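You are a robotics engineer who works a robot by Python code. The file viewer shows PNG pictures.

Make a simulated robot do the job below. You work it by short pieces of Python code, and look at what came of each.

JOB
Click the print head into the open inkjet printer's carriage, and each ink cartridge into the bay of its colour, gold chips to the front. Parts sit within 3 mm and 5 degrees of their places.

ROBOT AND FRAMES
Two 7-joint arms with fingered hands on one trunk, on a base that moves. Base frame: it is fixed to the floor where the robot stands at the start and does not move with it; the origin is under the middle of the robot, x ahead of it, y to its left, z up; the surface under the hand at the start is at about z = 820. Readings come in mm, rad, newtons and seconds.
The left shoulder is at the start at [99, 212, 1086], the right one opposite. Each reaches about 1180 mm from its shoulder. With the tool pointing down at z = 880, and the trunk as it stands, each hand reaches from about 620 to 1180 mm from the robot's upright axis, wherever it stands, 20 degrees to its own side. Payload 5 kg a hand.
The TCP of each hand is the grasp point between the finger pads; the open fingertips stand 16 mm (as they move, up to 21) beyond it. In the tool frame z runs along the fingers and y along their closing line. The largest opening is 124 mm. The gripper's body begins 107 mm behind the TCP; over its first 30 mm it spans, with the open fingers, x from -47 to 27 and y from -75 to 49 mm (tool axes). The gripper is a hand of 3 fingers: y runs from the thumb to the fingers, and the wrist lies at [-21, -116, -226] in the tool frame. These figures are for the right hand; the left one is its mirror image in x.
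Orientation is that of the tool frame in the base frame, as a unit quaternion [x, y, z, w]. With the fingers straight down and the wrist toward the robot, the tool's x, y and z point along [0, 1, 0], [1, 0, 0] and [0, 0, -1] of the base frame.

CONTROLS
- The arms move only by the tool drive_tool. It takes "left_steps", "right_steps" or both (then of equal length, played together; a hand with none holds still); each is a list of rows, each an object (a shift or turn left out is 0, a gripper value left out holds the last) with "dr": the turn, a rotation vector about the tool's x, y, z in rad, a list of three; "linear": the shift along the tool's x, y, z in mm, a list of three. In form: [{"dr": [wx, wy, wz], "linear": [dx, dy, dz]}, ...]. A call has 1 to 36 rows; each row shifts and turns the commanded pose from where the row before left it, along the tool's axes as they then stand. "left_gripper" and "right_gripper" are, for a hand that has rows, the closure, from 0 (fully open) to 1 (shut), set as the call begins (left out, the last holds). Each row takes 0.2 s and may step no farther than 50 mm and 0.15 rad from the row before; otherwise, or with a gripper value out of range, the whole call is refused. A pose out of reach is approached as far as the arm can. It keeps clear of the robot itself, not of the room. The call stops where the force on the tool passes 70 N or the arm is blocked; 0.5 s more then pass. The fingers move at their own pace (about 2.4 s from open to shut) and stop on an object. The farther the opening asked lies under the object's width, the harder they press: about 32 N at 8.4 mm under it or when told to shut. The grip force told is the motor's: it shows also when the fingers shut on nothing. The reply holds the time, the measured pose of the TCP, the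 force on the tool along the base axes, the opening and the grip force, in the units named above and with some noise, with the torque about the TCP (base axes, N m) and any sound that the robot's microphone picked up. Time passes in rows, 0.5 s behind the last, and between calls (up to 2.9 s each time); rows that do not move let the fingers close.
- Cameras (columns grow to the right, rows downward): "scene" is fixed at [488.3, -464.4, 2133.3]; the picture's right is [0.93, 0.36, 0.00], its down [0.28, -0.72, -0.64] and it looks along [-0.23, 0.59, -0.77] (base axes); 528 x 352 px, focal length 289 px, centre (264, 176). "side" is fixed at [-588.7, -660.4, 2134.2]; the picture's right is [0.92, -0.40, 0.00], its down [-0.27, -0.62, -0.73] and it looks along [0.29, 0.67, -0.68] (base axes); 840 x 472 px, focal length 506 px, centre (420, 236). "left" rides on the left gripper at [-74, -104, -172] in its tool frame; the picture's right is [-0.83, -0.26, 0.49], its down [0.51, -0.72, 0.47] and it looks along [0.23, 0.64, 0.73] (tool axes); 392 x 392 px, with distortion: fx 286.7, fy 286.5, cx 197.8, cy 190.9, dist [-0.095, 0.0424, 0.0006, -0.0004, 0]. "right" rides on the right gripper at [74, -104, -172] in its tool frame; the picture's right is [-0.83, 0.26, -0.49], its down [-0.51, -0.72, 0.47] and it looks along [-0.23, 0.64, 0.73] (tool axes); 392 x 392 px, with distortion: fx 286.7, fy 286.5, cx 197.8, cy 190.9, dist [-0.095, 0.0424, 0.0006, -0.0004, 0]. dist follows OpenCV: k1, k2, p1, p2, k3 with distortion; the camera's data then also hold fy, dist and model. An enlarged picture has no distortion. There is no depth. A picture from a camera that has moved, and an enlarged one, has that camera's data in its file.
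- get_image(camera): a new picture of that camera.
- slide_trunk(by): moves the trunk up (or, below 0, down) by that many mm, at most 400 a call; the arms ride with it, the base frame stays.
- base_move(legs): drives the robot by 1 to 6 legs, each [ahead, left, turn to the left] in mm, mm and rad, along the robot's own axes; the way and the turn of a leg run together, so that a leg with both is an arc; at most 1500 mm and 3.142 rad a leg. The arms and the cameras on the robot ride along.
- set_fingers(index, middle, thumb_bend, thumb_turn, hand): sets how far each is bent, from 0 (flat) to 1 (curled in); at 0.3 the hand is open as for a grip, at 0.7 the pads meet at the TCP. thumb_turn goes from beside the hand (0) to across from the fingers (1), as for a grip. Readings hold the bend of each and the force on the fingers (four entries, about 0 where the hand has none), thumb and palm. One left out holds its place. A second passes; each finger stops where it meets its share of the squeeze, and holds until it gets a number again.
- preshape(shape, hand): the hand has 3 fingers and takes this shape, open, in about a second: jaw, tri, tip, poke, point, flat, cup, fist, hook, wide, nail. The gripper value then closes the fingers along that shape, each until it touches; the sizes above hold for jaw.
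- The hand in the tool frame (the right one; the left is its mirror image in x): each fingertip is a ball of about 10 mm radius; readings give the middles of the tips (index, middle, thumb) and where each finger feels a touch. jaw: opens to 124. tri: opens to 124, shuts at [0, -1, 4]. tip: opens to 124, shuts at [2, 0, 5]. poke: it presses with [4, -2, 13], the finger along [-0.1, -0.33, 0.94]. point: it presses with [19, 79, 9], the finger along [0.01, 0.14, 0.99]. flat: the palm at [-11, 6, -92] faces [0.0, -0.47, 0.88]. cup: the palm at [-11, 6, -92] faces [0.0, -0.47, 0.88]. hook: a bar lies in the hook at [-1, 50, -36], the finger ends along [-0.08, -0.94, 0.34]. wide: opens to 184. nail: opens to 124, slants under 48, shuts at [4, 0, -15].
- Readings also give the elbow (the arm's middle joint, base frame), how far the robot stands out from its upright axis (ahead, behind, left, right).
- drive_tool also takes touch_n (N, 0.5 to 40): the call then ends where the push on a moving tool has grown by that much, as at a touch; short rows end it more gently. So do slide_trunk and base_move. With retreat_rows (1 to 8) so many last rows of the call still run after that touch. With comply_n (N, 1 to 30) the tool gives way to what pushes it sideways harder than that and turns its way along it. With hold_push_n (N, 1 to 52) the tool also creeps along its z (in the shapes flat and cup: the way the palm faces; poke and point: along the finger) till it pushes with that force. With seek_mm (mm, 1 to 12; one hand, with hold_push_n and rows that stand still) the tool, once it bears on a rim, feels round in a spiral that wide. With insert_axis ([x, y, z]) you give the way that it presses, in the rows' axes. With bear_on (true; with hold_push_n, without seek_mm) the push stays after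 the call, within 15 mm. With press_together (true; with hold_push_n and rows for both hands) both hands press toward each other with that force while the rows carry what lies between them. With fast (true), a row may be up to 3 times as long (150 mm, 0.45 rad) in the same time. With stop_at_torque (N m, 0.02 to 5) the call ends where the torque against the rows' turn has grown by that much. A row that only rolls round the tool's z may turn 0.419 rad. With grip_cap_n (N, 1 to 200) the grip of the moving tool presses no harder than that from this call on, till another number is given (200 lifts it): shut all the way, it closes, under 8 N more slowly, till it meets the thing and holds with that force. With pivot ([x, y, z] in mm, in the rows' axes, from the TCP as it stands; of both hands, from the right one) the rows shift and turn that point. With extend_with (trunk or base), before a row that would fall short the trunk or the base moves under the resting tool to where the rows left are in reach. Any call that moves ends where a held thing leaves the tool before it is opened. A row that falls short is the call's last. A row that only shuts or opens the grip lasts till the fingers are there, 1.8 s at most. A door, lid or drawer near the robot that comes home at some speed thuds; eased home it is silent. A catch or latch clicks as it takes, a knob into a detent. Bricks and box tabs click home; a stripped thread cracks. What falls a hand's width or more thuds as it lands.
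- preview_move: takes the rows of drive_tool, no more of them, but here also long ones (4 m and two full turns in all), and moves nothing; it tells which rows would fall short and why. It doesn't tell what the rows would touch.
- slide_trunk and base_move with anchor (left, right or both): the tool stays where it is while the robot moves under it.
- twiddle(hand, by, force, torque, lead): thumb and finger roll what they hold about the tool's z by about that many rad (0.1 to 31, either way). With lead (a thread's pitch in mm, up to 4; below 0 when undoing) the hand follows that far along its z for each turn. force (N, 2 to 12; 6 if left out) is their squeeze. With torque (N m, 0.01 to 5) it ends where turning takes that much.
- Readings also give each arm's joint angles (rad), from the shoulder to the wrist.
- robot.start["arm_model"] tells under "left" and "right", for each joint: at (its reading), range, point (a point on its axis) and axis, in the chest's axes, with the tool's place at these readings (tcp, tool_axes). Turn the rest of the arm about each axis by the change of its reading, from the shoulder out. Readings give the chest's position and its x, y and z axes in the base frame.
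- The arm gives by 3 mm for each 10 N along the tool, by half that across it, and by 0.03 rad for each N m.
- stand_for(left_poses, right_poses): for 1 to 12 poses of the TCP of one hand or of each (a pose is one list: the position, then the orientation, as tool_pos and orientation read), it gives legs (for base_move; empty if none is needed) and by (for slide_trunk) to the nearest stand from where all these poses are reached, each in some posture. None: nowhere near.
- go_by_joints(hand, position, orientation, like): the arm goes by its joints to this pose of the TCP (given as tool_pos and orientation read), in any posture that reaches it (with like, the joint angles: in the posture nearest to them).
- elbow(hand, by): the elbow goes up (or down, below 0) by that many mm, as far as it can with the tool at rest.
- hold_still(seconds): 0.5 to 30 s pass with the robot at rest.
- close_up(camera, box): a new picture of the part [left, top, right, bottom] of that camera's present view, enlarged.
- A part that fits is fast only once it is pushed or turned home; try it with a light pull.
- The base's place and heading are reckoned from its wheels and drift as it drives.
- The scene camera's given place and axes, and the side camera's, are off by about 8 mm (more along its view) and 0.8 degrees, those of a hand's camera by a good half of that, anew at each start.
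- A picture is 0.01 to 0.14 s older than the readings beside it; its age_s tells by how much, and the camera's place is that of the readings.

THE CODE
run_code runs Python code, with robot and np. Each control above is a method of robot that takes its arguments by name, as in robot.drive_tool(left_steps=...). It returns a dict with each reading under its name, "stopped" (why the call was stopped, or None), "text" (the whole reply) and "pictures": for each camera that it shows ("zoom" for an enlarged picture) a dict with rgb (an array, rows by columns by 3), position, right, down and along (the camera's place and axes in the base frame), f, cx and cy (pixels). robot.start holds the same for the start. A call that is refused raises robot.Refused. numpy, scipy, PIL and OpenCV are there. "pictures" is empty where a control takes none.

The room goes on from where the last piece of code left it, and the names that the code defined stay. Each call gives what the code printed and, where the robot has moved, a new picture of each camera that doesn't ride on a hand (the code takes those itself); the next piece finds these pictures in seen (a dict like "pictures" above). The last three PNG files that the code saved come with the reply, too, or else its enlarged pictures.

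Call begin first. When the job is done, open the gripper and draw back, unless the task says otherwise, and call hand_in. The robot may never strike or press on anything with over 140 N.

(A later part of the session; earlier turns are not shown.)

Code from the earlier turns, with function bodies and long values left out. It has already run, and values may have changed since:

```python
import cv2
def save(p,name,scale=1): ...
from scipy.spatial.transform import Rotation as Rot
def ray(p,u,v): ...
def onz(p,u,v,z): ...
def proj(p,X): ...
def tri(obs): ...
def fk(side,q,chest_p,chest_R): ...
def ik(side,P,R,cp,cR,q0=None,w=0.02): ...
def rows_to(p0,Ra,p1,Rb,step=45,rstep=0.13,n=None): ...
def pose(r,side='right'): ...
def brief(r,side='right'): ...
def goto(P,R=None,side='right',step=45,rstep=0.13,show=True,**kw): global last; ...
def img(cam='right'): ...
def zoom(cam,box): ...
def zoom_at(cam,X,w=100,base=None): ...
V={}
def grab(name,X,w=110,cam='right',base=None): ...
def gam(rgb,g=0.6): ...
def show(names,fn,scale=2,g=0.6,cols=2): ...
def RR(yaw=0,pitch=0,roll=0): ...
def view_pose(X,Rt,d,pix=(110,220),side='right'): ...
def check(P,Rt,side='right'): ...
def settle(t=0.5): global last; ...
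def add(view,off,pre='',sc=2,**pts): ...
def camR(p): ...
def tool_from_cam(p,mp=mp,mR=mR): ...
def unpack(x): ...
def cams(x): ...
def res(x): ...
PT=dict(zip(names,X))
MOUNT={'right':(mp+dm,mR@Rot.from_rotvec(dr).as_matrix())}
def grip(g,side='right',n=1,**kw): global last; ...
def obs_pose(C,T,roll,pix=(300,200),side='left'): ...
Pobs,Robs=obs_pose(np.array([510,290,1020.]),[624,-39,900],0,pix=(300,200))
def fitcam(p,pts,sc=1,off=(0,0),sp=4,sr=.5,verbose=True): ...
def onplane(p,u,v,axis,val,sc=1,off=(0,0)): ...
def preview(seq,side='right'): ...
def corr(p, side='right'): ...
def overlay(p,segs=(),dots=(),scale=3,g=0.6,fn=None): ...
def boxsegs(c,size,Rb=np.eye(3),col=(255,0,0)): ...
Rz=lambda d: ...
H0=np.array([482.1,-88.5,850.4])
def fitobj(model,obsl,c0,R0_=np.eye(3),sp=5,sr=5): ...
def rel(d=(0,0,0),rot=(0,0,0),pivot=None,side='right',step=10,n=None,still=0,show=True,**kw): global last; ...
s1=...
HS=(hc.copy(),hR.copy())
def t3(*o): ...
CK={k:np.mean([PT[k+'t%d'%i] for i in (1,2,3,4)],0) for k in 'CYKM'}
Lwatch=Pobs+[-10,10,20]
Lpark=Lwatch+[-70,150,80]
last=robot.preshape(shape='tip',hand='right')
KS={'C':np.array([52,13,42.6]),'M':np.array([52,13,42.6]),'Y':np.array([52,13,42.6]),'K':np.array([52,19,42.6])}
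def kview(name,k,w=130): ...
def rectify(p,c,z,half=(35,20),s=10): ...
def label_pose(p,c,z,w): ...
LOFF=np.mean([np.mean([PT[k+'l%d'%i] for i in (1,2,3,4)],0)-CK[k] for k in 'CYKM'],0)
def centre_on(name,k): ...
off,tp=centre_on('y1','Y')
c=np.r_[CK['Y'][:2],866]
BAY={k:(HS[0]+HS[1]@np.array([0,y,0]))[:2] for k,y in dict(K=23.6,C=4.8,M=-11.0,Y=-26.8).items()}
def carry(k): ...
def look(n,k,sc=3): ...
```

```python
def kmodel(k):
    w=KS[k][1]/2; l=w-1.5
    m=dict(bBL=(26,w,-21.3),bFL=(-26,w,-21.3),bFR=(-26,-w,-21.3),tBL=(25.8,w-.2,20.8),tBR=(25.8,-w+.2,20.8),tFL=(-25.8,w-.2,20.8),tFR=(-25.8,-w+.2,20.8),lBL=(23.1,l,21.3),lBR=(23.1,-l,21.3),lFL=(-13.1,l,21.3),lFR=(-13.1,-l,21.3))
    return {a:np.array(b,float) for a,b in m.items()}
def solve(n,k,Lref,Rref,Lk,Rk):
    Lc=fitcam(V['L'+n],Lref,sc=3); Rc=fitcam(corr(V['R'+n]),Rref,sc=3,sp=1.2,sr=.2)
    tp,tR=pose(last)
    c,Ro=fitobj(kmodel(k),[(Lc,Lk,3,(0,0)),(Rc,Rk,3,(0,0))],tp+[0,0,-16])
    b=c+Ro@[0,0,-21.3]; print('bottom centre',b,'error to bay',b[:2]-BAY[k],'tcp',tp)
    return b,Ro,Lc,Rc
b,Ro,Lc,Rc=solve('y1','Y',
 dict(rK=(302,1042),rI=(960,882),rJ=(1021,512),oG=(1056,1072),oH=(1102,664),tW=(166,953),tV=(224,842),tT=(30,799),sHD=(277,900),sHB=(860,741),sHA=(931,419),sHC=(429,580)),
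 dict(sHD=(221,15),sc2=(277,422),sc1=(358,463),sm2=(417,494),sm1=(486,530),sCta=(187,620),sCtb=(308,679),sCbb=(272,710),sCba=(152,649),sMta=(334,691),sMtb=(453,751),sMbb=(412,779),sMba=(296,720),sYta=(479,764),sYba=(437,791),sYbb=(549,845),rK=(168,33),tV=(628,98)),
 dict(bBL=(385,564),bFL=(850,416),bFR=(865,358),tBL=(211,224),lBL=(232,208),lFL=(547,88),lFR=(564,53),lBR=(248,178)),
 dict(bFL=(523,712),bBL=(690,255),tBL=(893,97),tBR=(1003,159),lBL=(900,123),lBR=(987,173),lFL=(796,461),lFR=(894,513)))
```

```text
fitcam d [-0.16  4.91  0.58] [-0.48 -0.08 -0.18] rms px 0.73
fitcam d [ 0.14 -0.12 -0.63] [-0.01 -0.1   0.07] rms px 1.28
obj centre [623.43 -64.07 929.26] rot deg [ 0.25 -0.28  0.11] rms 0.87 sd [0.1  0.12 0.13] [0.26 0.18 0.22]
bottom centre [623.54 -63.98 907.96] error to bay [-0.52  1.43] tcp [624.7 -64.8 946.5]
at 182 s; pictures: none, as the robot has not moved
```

```python
def correct(b,Ro,k):
    e=np.degrees(Rot.from_matrix(HS[1]@Ro.T).as_rotvec()); d=BAY[k]-b[:2]
    print('correct',d,e); rel([d[0],d[1],0],e*0.8,pivot=b,n=2,show=False)
correct(b,Ro,'Y'); rel([0,0,899.6-b[2]],step=2,touch_n=3); settle(); look('y2','Y')
```

```text
correct [ 0.52 -1.43] [-0.43 -0.06 -0.34]
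t 183.8 stop None pos [625.2 -66.1 937.1] rot(deg vs R0) [-0.65  0.16 -0.65] F [-0.7, 0.1, -0.5] T [0.03, 0.01, 0.0] gap 45.8 grip 13.9
   >> right joints allow a turn about the tool's z of: [4.887, -1.222]
at 184 s; pictures: scene, side, a.png, b.png
```

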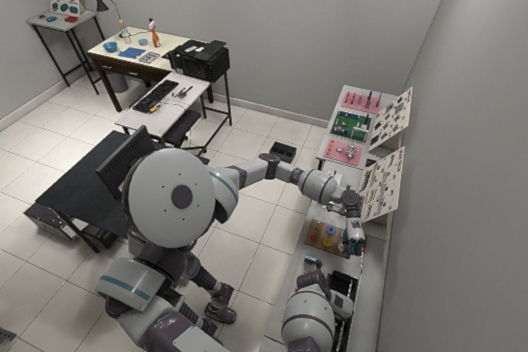

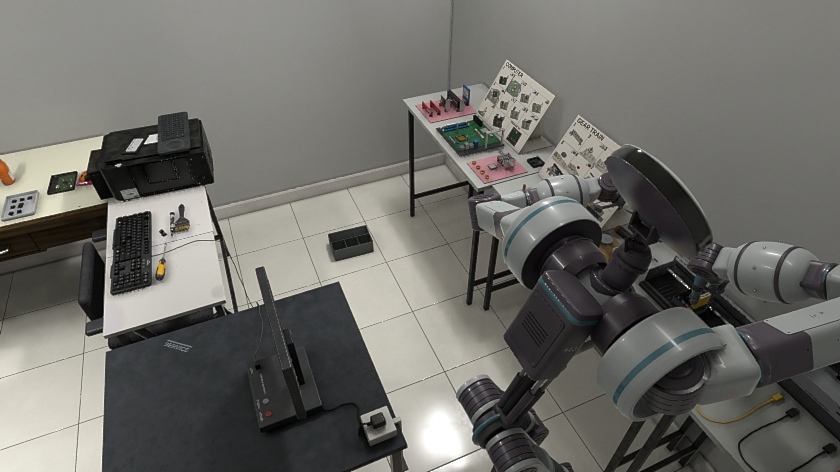

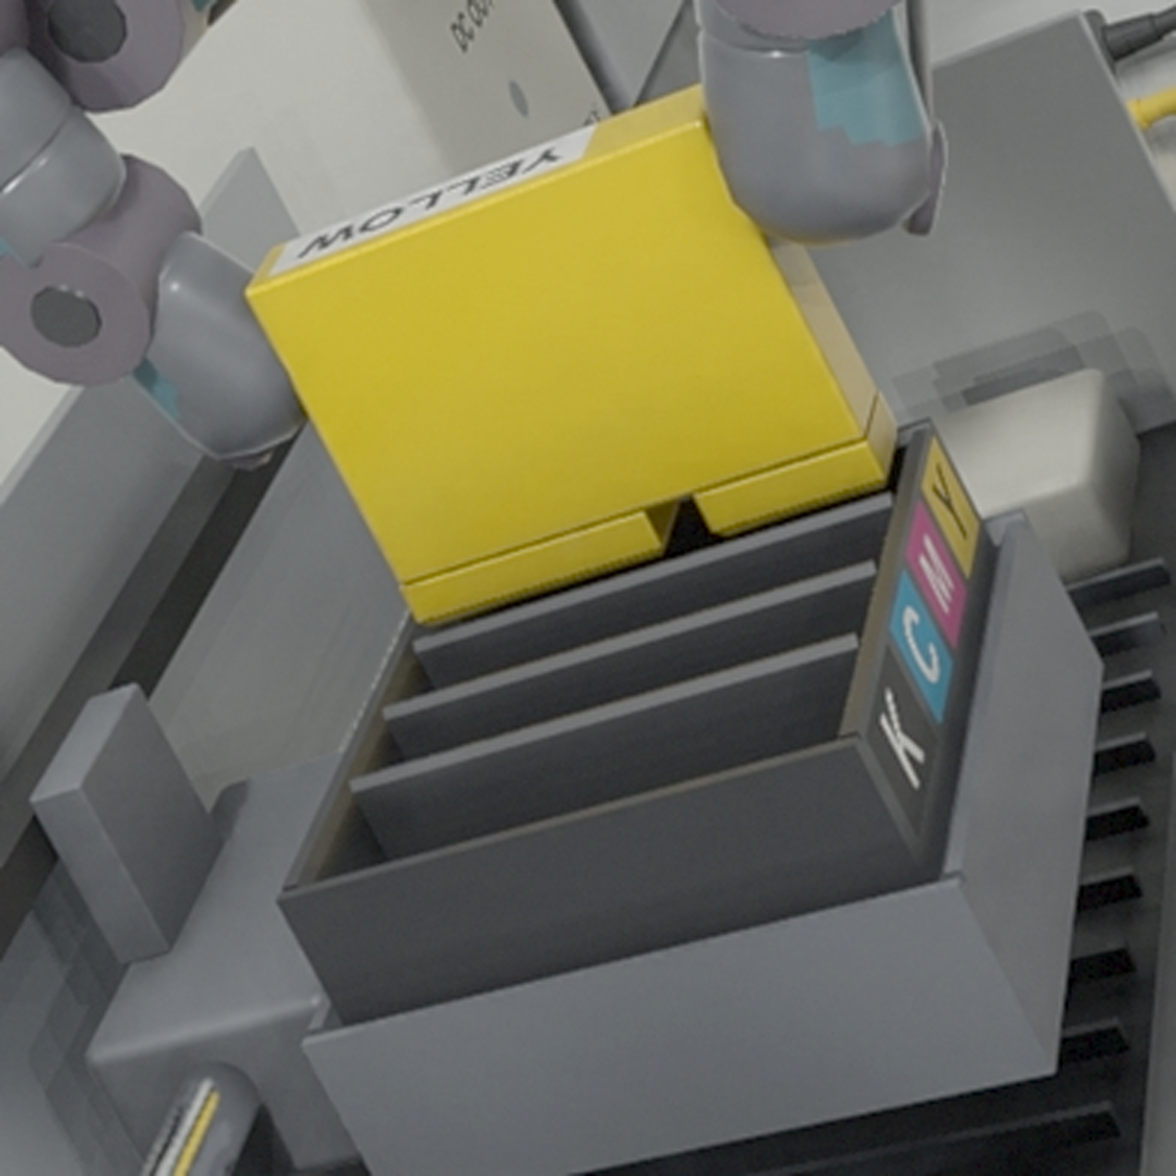

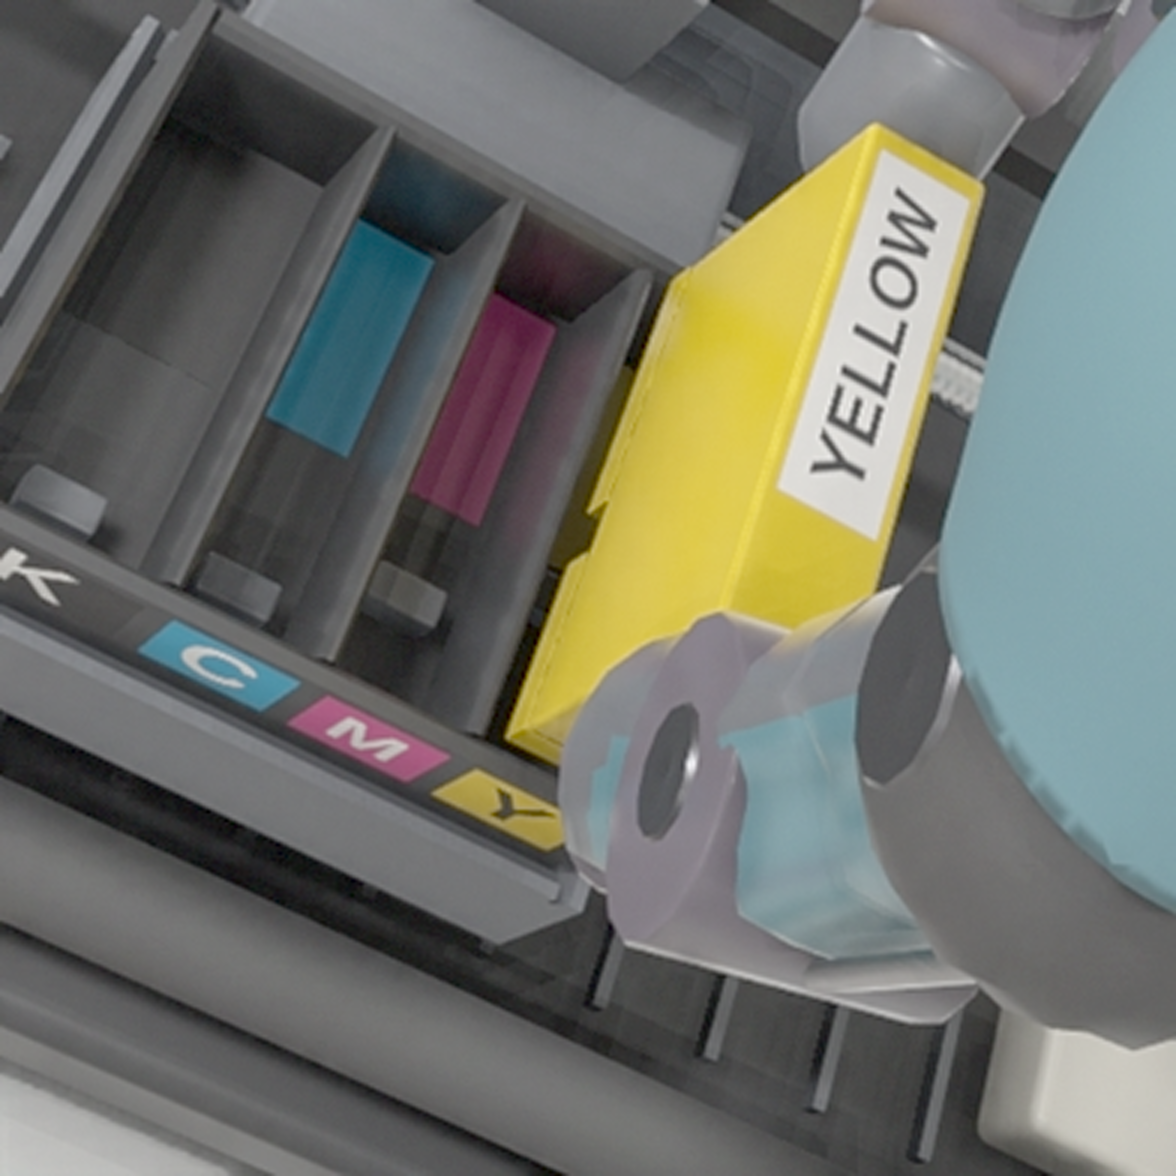

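```python
LREF=dict(rK=(302,1042),rI=(960,882),rJ=(1021,512),oG=(1056,1072),oH=(1102,664),tW=(166,953),tV=(224,842),tT=(30,799),sHD=(277,900),sHB=(860,741),sHA=(931,419))
b,Ro,Lc,Rc=solve('y2','Y',LREF,
 dict(sc2=(265,416),sc1=(348,459),sm1=(479,526),sCta=(174,619),sCtb=(301,681),sCbb=(262,712),sCba=(137,649),sMta=(327,694),sMtb=(450,756),sMbb=(407,784),sMba=(287,722),sYta=(476,769),sYba=(432,796),sYbb=(548,852),rK=(151,14),tV=(619,83)),
 dict(bBL=(421,626),bFL=(885,484),bFR=(899,427),tBL=(247,290),lBL=(268,276),lFL=(580,160),lFR=(597,125),lBR=(285,246)),
 dict(bFL=(505,738),bBL=(673,279),tBL=(876,123),tBR=(985,185),lBL=(883,149),lBR=(970,199),lFL=(778,487),lFR=(877,540)))
d=BAY['Y']-b[:2]
assert np.abs(d).max()<1.5
rel([d[0],d[1],0],n=1,show=False)
rel([0,0,-10],step=1,touch_n=4,still=2)
if not last['stopped']: rel([0,0,-13],step=0.8,touch_n=5,still=2)
print(last['right_fingertips'],last['right_finger forces'])
grab('Ly3',[624,-39,903],90,cam='left'); grab('Ry3',[615,-57,900],135); show(['Ly3','Ry3'],'a.png')
```

```text
fitcam d [0.11 4.73 0.71] [-0.46 -0.05 -0.21] rms px 0.74
fitcam d [-0.11 -0.14 -0.1 ] [-0.   -0.14  0.06] rms px 0.86
obj centre [624.28 -66.08 920.16] rot deg [-0.31 -0.1  -0.37] rms 0.85 sd [0.11 0.12 0.14] [0.27 0.21 0.23]
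bottom centre [624.32 -66.19 898.86] error to bay [ 0.26 -0.78] tcp [625.1 -66.  936.7]
t 187.6 stop stopped in row 11 (right hand): the force on the tool changed by as much as was asked; the commanded pose now lies on the row's line, as far along as the tool got pos [624.5 -64.5 927.8] rot(deg vs R0) [-0.57  0.08 -0.65] F [1.6, -0.1, -2.2] T [0.02, -0.05, 0.0] gap 45.0 grip 13.7
   >> right joints allow a turn about the tool's z of: [4.887, -1.222]
   >> stopped in row 11 (right hand): the force on the tool changed by as much as was asked; the commanded pose now lies on the row's line, as far along as the tool got
[[0.2, 32.5, 5.5], [-12.0, -3.1, -71.1], [-0.4, -34.7, 3.7]] [13.2, 0.1, 0.0, 0.0, 11.9, 0.0]
at 188 s; pictures: scene, side, a.png
```

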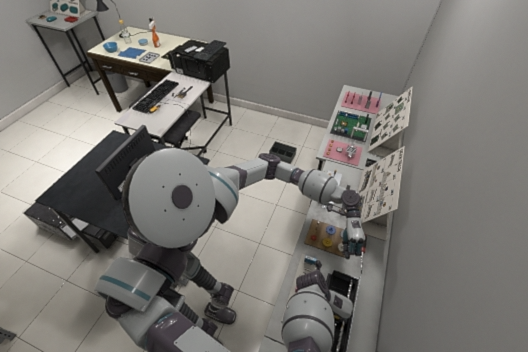

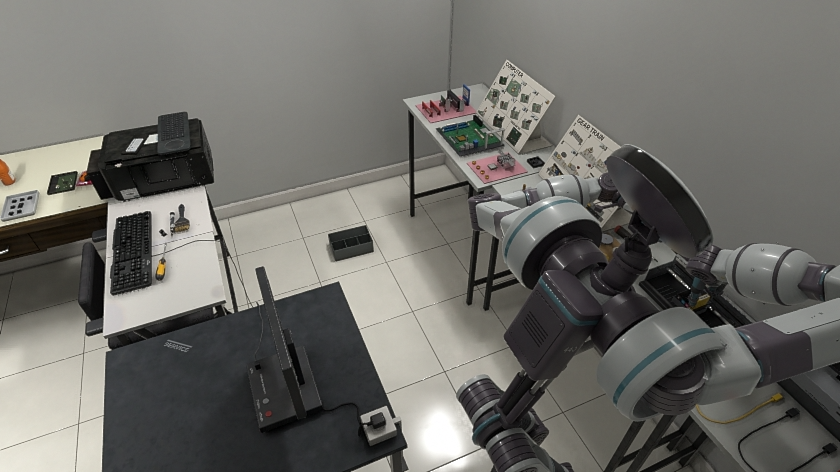

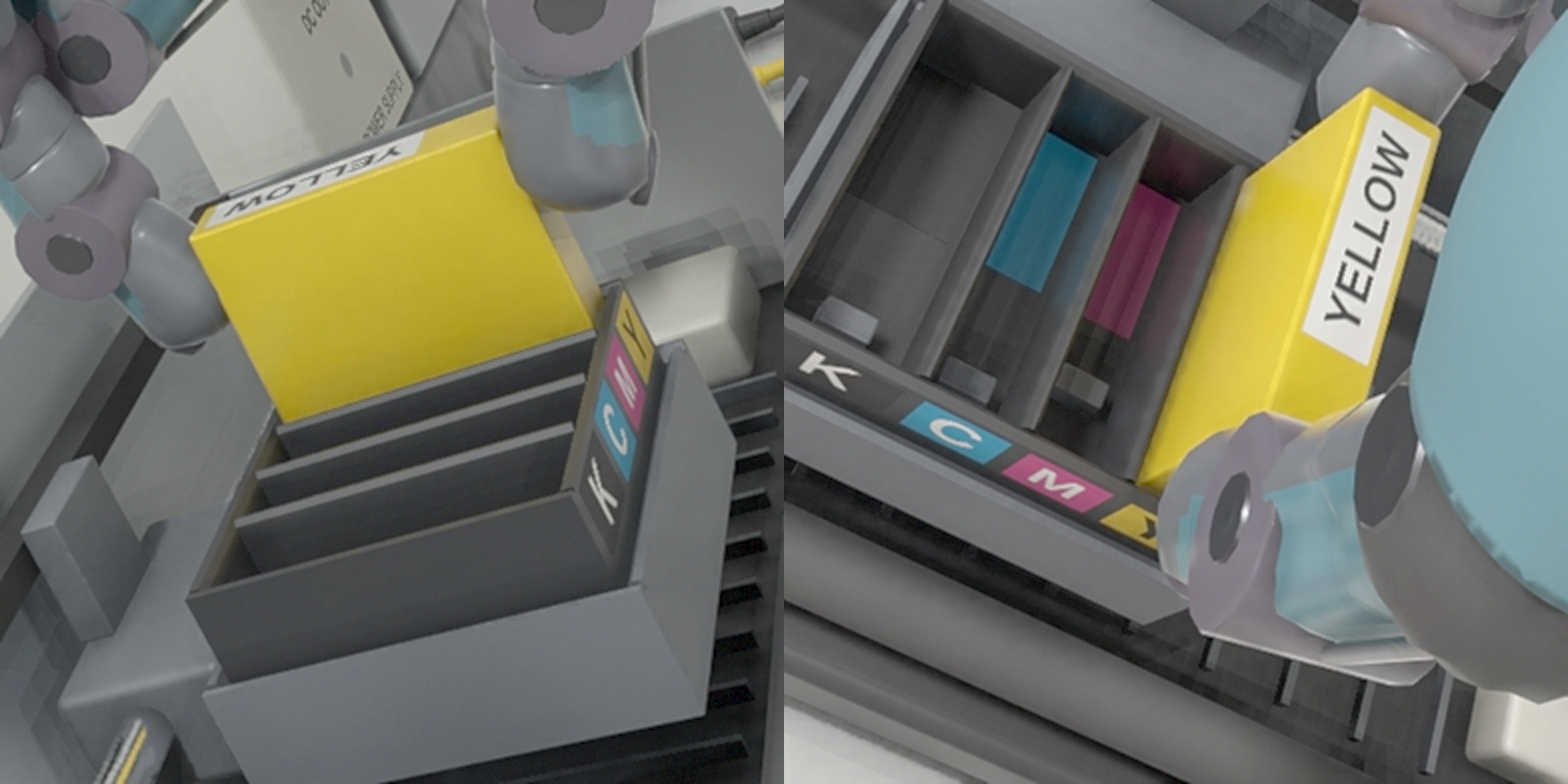

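```python
settle(); brief(last)
rel([0.3,0,0],n=1,still=2)
rel([0,0,-12],step=0.7,touch_n=9,still=2)
print(last['right_fingertips'],last['right_finger forces'])
grab('Ly3',[624,-39,903],90,cam='left'); grab('Ry3',[615,-57,900],135); show(['Ly3','Ry3'],'a.png')
```

```text
t 188.1 stop None pos [624.6 -64.4 927.9] rot(deg vs R0) [-0.57  0.08 -0.65] F [1.2, -0.1, -3.1] T [-0.01, -0.06, 0.04] gap 45.0 grip 14.2
t 188.8 stop None pos [624.6 -64.4 928. ] rot(deg vs R0) [-0.57  0.08 -0.65] F [2.0, 0.3, -2.5] T [0.02, -0.05, 0.0] gap 45.0 grip 14.4
   >> right joints allow a turn about the tool's z of: [4.887, -1.222]
t 192.9 stop stopped in row 18 (right hand): the force on the tool changed by as much as was asked; the commanded pose now lies on the row's line, as far along as the tool got pos [626.1 -63.8 923.9] rot(deg vs R0) [-0.57  0.08 -0.65] F [0.7, 1.2, 1.7] T [-0.02, 0.0, -0.02] gap 45.0 grip 14.3
   >> right joints allow a turn about the tool's z of: [4.887, -1.222]
   >> stopped in row 18 (right hand): the force on the tool changed by as much as was asked; the commanded pose now lies on the row's line, as far along as the tool got
[[1.4, 32.3, 4.4], [-12.0, -3.1, -71.1], [-0.4, -34.7, 3.7]] [13.0, 0.0, 0.1, 0.0, 12.7, 0.0]
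at 193 s; pictures: scene, side, a.png
```

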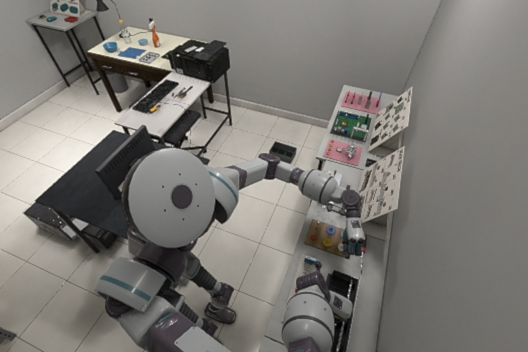

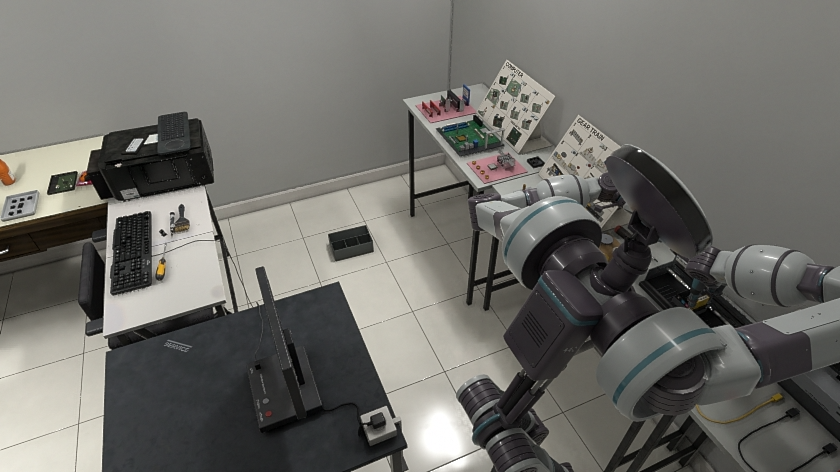

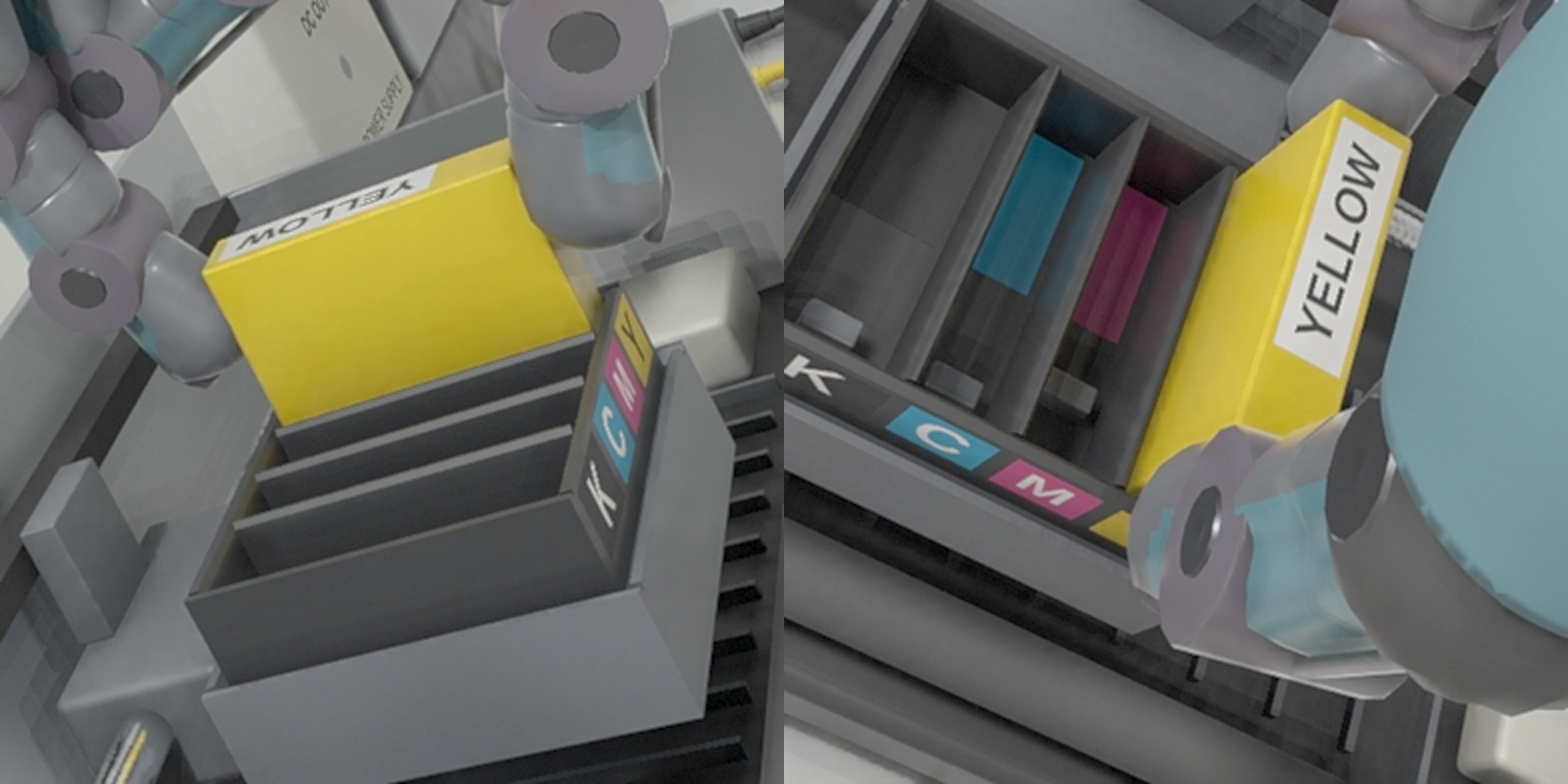

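```python
L1c=fitcam(V['Ly1'],LREF,sc=3)
for uv in [(385,564),(627,485),(683,466),(850,416),(610,446),(662,428),(365,522)]:
    print('foot',onplane(L1c,*uv,1,-63.98+6.5,3)-[623.54,-63.98,907.96])
# key post of the Y bay from earlier views (head on the tray)
for a_,b_ in [((1029,241),(1040,990-784)),((1075,262),(1092,1013-784)),((1062,283),(1080,1035-784)),((1015,262),(1027,1012-784))]:
    X,e=tri([(corr(V['h1']),(a_[0]-784)/2,a_[1]/2),(corr(V['h5']),(b_[0]-784)/2,b_[1]/2)]); print('post',Rz(180-.75)@(X-H0),e[0])
for uv in [(789,700),(857,736),(840,762),(768,728)]: print('post s1',HS[1].T@(onplane(s1,*uv,2,884,3)-HS[0]))
LREF2={k:(v[0]*2/3,v[1]*2/3) for k,v in LREF.items()}
Lc=fitcam(V['Ly3'],dict(rK=(201,694),rI=(640,588),rJ=(681,341),oG=(704,715),oH=(735,443),tW=(111,635),tV=(149,561),tT=(20,533)),sc=2)
Rc=fitcam(corr(V['Ry3']),dict(sc2=(972,268),sc1=(1027,297),sm1=(1118,343),sCta=(911,404),sCtb=(1000,449),sCbb=(971,470),sCba=(885,427),sMta=(1018,458),sMtb=(1104,503),sMbb=(1073,521),sMba=(990,479)),sc=2,off=(784,0),sp=1.2,sr=.2)
c,Ro=fitobj(kmodel('Y'),[(Lc,dict(tBL=(202,272),lBL=(217,262),lFL=(427,189),lFR=(438,164),lBR=(229,241)),2,(0,0)),(Rc,dict(tBL=(1338,99),tBR=(1411,140),lBL=(1343,116),lBR=(1401,150),lFL=(1273,342),lFR=(1339,378)),2,(784,0))],np.array([624,-65,907.]))
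print('bottom',c+Ro@[0,0,-21.3]); print('head top',onplane(Lc,572,496,1,PT['sHB'][1],2),PT['sHB'],onplane(Lc,184,603,1,PT['sHD'][1],2),PT['sHD'])
```

```text
fitcam d [0.11 4.83 0.71] [-0.46 -0.06 -0.21] rms px 0.74
foot [25.78  6.5  -0.55]
foot [-2.06  6.5  -0.63]
foot [-8.22  6.5  -0.58]
foot [-25.61   6.5   -1.09]
foot [-2.37  6.5   4.07]
foot [-8.09  6.5   4.12]
foot [25.54  6.5   4.79]
post [ -7.16 -30.07   0.11] 0.16676783968719353
post [ -6.92 -22.25   0.59] 0.10175807091238147
post [ -3.69 -22.33  -0.29] 0.17631596820107312
post [ -3.89 -30.22  -0.77] 0.07339940550905134
post s1 [ -2.98 -22.72  -0.59]
post s1 [ -2.97 -30.75  -0.62]
post s1 [ -6.47 -30.34  -0.6 ]
post s1 [ -6.87 -22.11  -0.57]
fitcam d [0.59 5.09 0.22] [-0.51  0.05 -0.22] rms px 0.71
fitcam d [-0.34 -0.69  0.38] [ 0.08 -0.06  0.09] rms px 1.09
obj centre [624.54 -65.17 905.81] rot deg [-0.46 -0.54 -0.  ] rms 0.4 sd [0.17 0.39 0.16] [1.03 0.33 0.28]
bottom [624.74 -65.34 884.52]
head top [595.77  -2.64 897.07] [595.41  -2.64 897.36] [653.87  -2.78 896.89] [653.08  -2.78 897.76]
at 193 s; pictures: none, as the robot has not moved
```

```python
rel([-0.3,0,0],n=1,still=2,grip_cap_n=20)
for i in range(5):
    rel([0,0,-2],step=0.5,touch_n=15,still=3)
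    if last['stopped'] or 'snap' in last['text'] or last['right_ft_force'][2]>14: break
print(last['right_fingertips'],last['right_finger forces'])
grab('Ly4',[624,-39,903],90,cam='left'); grab('Ry4',[615,-57,900],135); show(['Ly4','Ry4'],'a.png')
```

```text
t 193.5 stop None pos [626.1 -63.9 923.8] rot(deg vs R0) [-0.57  0.08 -0.65] F [-0.4, 0.1, 1.3] T [0.01, -0.01, -0.01] gap 44.8 grip 19.9
   >> right joints allow a turn about the tool's z of: [4.887, -1.222]
t 195.1 stop None pos [625.9 -63.8 923.5] rot(deg vs R0) [-0.65 -0.16 -0.65] F [-1.0, 0.2, 4.1] T [-0.03, -0.04, -0.02] gap 44.7 grip 20.4
   >> right joints allow a turn about the tool's z of: [4.712, -1.222]
t 196.7 stop None pos [625.6 -63.4 922.1] rot(deg vs R0) [-0.49  0.   -0.65] F [0.5, 0.4, 6.6] T [-0.01, -0.01, 0.01] gap 44.7 grip 20.7
   >> right joints allow a turn about the tool's z of: [4.712, -1.222]
t 198.3 stop None pos [624.3 -63.7 919.5] rot(deg vs R0) [-0.49  0.   -0.57] F [-0.2, -0.3, 6.8] T [0.04, 0.02, 0.06] gap 44.8 grip 19.8
   >> right joints allow a turn about the tool's z of: [4.712, -1.222]
   >> heard: snap
[[1.4, 32.3, 4.4], [-12.0, -3.1, -71.1], [0.2, -34.2, 4.5]] [19.1, 0.0, 0.0, 0.0, 19.2, 0.1]
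at 198 s; pictures: scene, side, a.png
```

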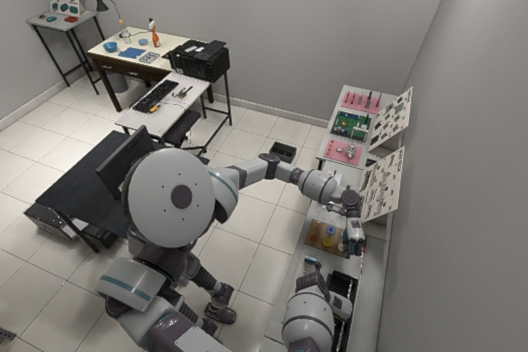

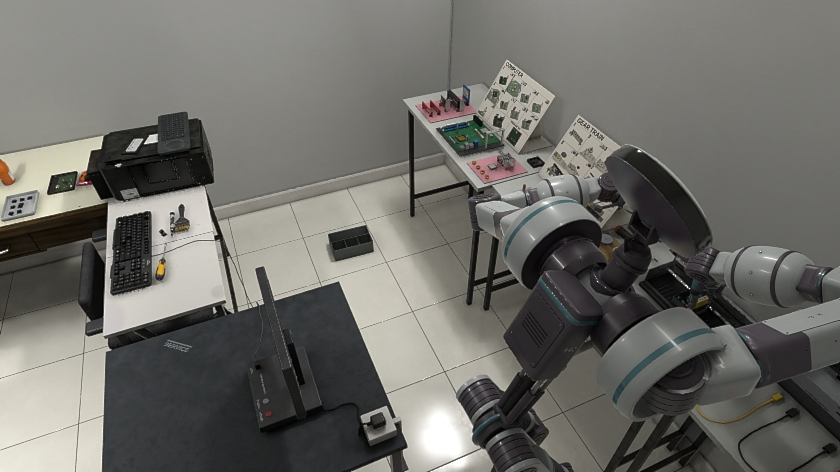

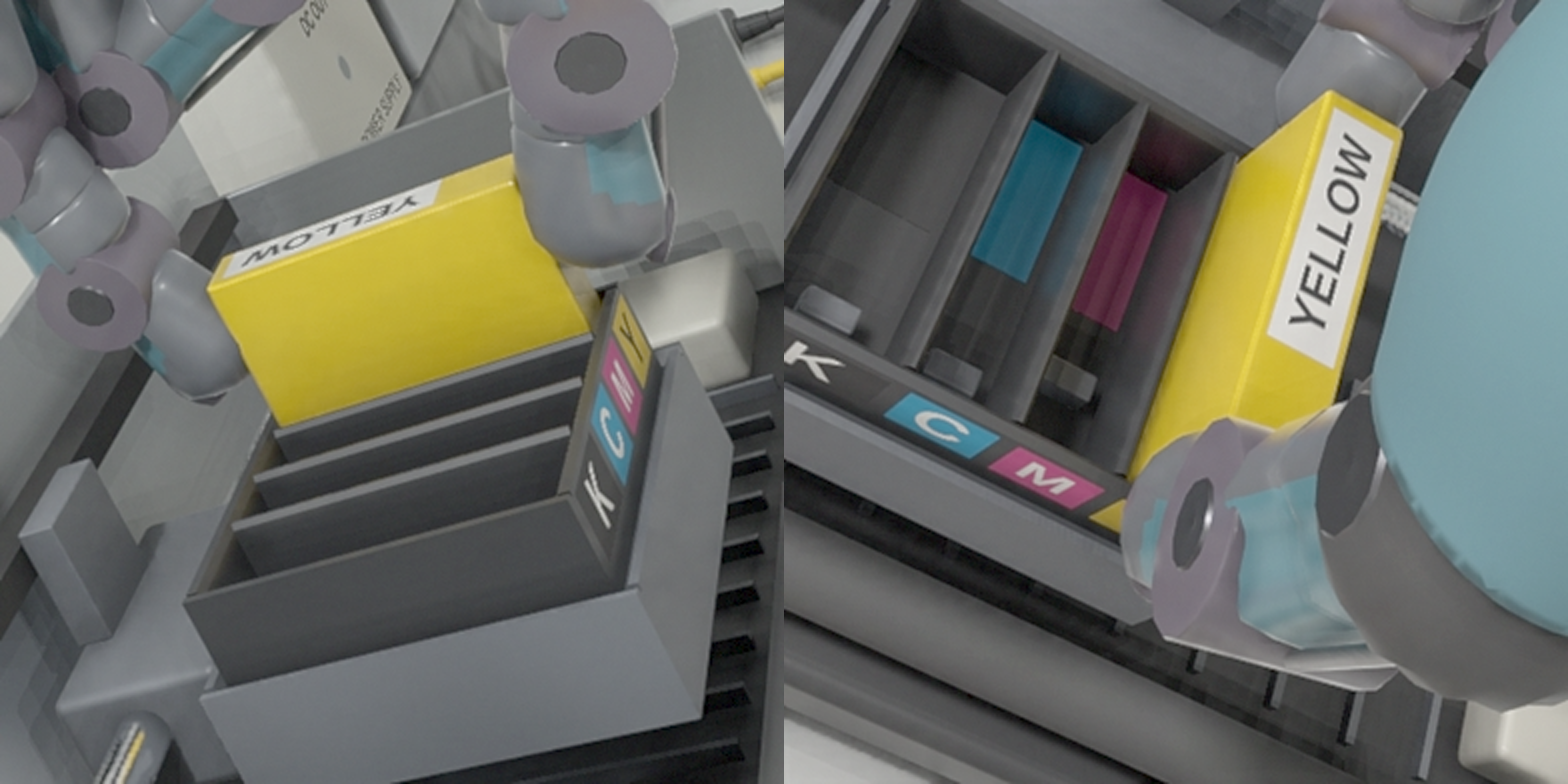

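```python
def Fz(): return last['right_ft_force'][2]
def press_home(fmax=15,nmax=6):
    for i in range(nmax):
        rel([0,0,-1.3],step=0.45,touch_n=14,still=3,show=False); print('  press',last['right_tool_pos'],last['right_ft_force'],last['stopped'],[l for l in last['text'].split('\n') if 'heard' in l])
        if last['stopped'] or Fz()>fmax: break
def unload_pull():
    for i in range(14):
        rel([0,0,float(np.clip((Fz()+3)*0.22,0.6,2.5))],n=2,still=3,show=False); print('  up',last['right_tool_pos'],last['right_ft_force'],[l for l in last['text'].split('\n') if 'heard' in l])
        if Fz()<-2.5: break
    rel([0,0,-0.8],n=1,still=2,show=False)
press_home()
grab('Ly5',[624,-39,903],90,cam='left')
unload_pull()
grab('Ly6',[624,-39,903],90,cam='left'); show(['Ly5','Ly6'],'a.png')
```

```text
press [625.1, -64.7, 918.0] [0.3, -0.7, 8.4] None []
  press [625.2, -64.6, 917.8] [-1.2, -1.2, 10.5] None []
  press [625.2, -64.6, 917.6] [0.8, -2.0, 13.0] None []
  press [625.0, -64.2, 919.0] [-0.2, -1.6, 15.0] None []
  press [625.0, -64.0, 918.9] [-0.6, -1.6, 17.0] None []
  up [625.0, -64.2, 919.2] [-0.6, -1.0, 11.2] []
  up [625.0, -64.4, 919.5] [0.1, -1.4, 5.2] []
  up [625.3, -64.4, 918.4] [0.6, -0.4, 3.8] []
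  up [625.3, -64.5, 918.5] [0.2, 0.3, 2.3] []
  up [625.3, -64.6, 918.7] [-0.4, 0.1, 0.5] []
  up [625.2, -64.2, 919.9] [-0.9, -0.1, -3.3] []
at 213 s; pictures: scene, side, a.png
```

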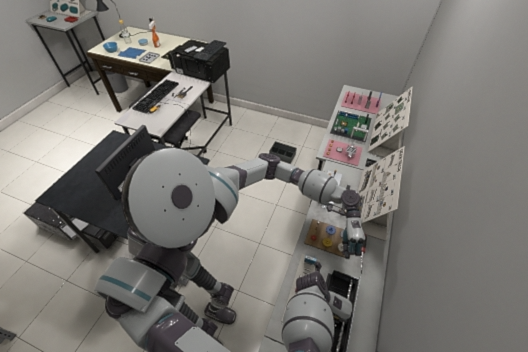

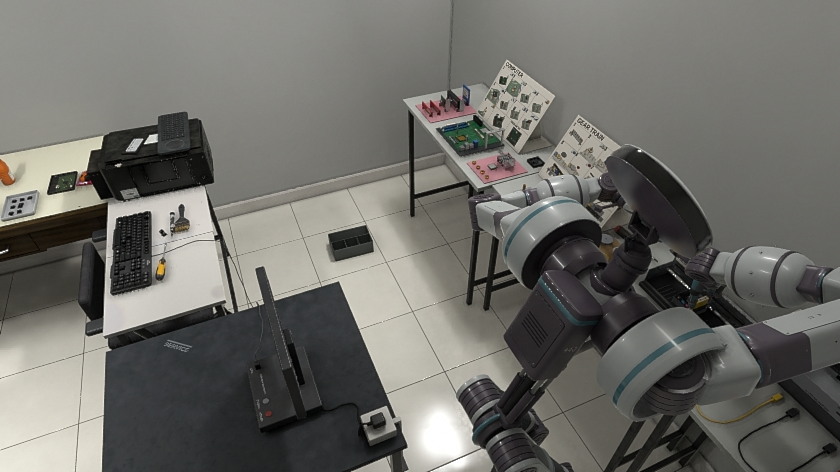

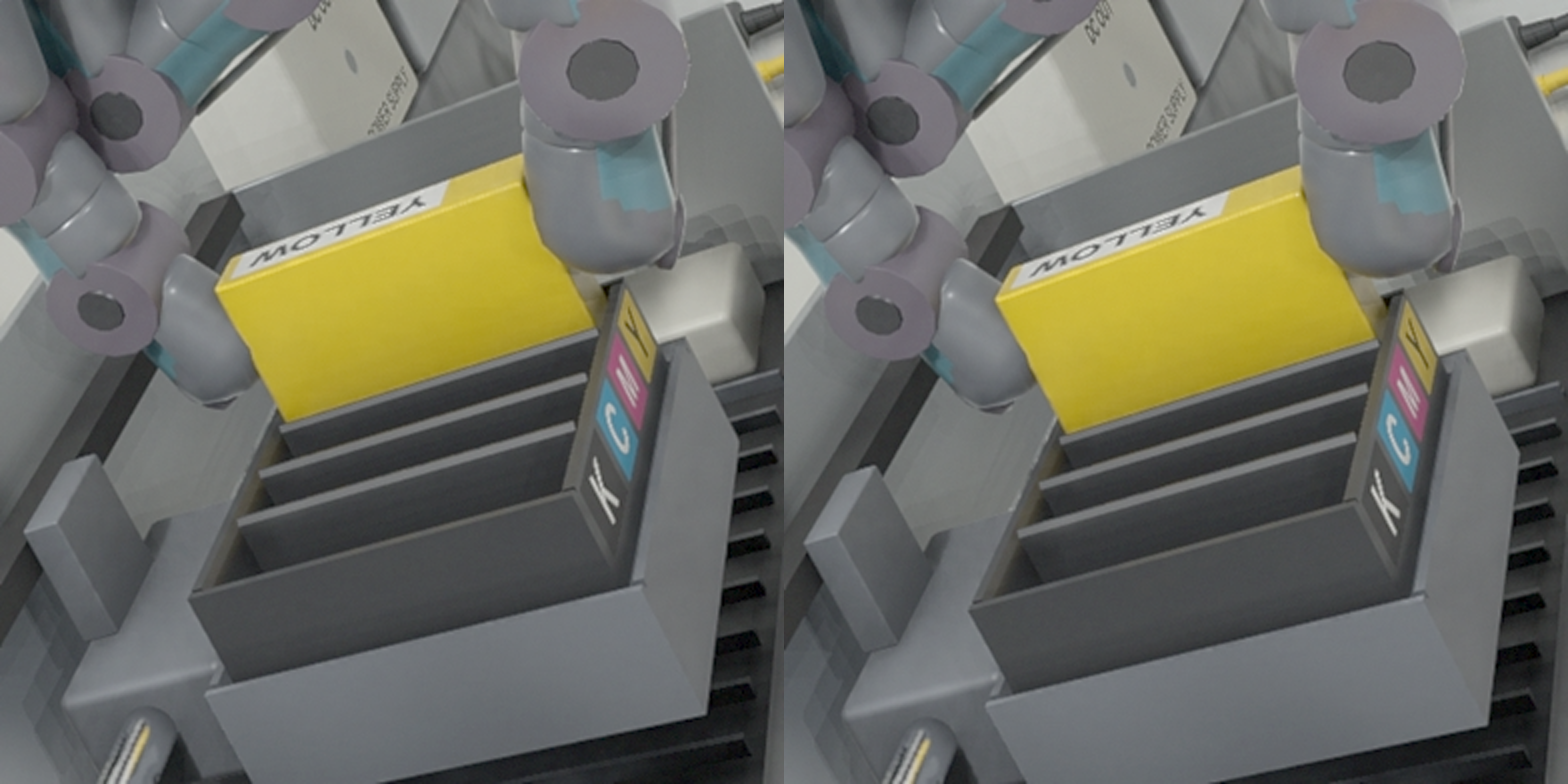

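```python
def release():
    grip(0.5,n=3); brief(last)
    rel([0,0,24],step=6,touch_n=4)
    assert not last['stopped']
    rel([-10,0,40],step=20,show=False)
def approach(k):
    goto(Lpark,Robs,side='left',show=False)
    grip(0.43,grip_cap_n=14)
    goto([530,0,985],RR(-100),show=False); goto([490,CK[k][1]-10,950],RR(-179.2),show=False)
    goto([CK[k][0],CK[k][1],895],RR(-179.2),step=25); settle()
    print(last['right_joint angles'],last['right_fingertips'])
    kview(k+'1',k); off,tp=centre_on(k+'1',k)
    assert np.abs(off).max()<3
    rel([off[0],off[1],0],n=1,show=False)
    rel([0,0,864-tp[2]],step=8,touch_n=4); settle()
    assert not last['stopped']
    kview(k+'2',k); return centre_on(k+'2',k)
release(); grab('Ly7',[624,-39,903],90,cam='left'); show(['Ly7'],'b.png')
off,tp=approach('M')
```

```text
t 214.4 stop None pos [625.2 -64.1 919.8] rot(deg vs R0) [-0.57  0.08 -0.65] F [0.8, -0.1, -0.7] T [-0.02, -0.02, -0.01] gap 62.6 grip 0.0
   >> right joints allow a turn about the tool's z of: [4.887, -1.222]
t 215.9 stop None pos [625.5 -65.  944.4] rot(deg vs R0) [-0.49  0.   -0.81] F [0.1, 0.3, 0.0] T [-0.04, 0.03, 0.04] gap 62.6 grip 0.0
   >> right joints allow a turn about the tool's z of: [4.887, -1.222]
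t 225.7 stop None pos [481.5  -3.1 895.7] rot(deg vs R0) [  -0.38    0.13 -179.35] F [0.5, -0.4, -0.1] T [0.01, -0.01, 0.0] gap 69.8 grip 0.0
   >> right joints allow a turn about the tool's z of: [1.396, -5.411]
[1.911, 0.157, -1.85, 1.648, -0.993, 1.388, 1.342] [[0.3, 44.7, 5.3], [-12.9, -3.8, -57.6], [-0.3, -46.6, 3.7]]
cartridge [481.82  -3.7 ] label 36.135198974609374 10.086432647705077 0.7821463346481323 tool [481.63  -3.97 895.5 ] offset [0.19 0.27]
t 228.4 stop None pos [479.1  -3.8 862.6] rot(deg vs R0) [  -0.51    0.25 -179.35] F [0.1, 0.2, -0.6] T [-0.03, 0.0, 0.03] gap 69.8 grip 0.1
   >> right joints allow a turn about the tool's z of: [1.396, -5.236]
cartridge [481.31  -4.23] label 36.2 10.2 0.0 tool [479.79  -4.35 862.62] offset [1.52 0.12]
at 229 s; pictures: scene, side, b.png, a.png
```

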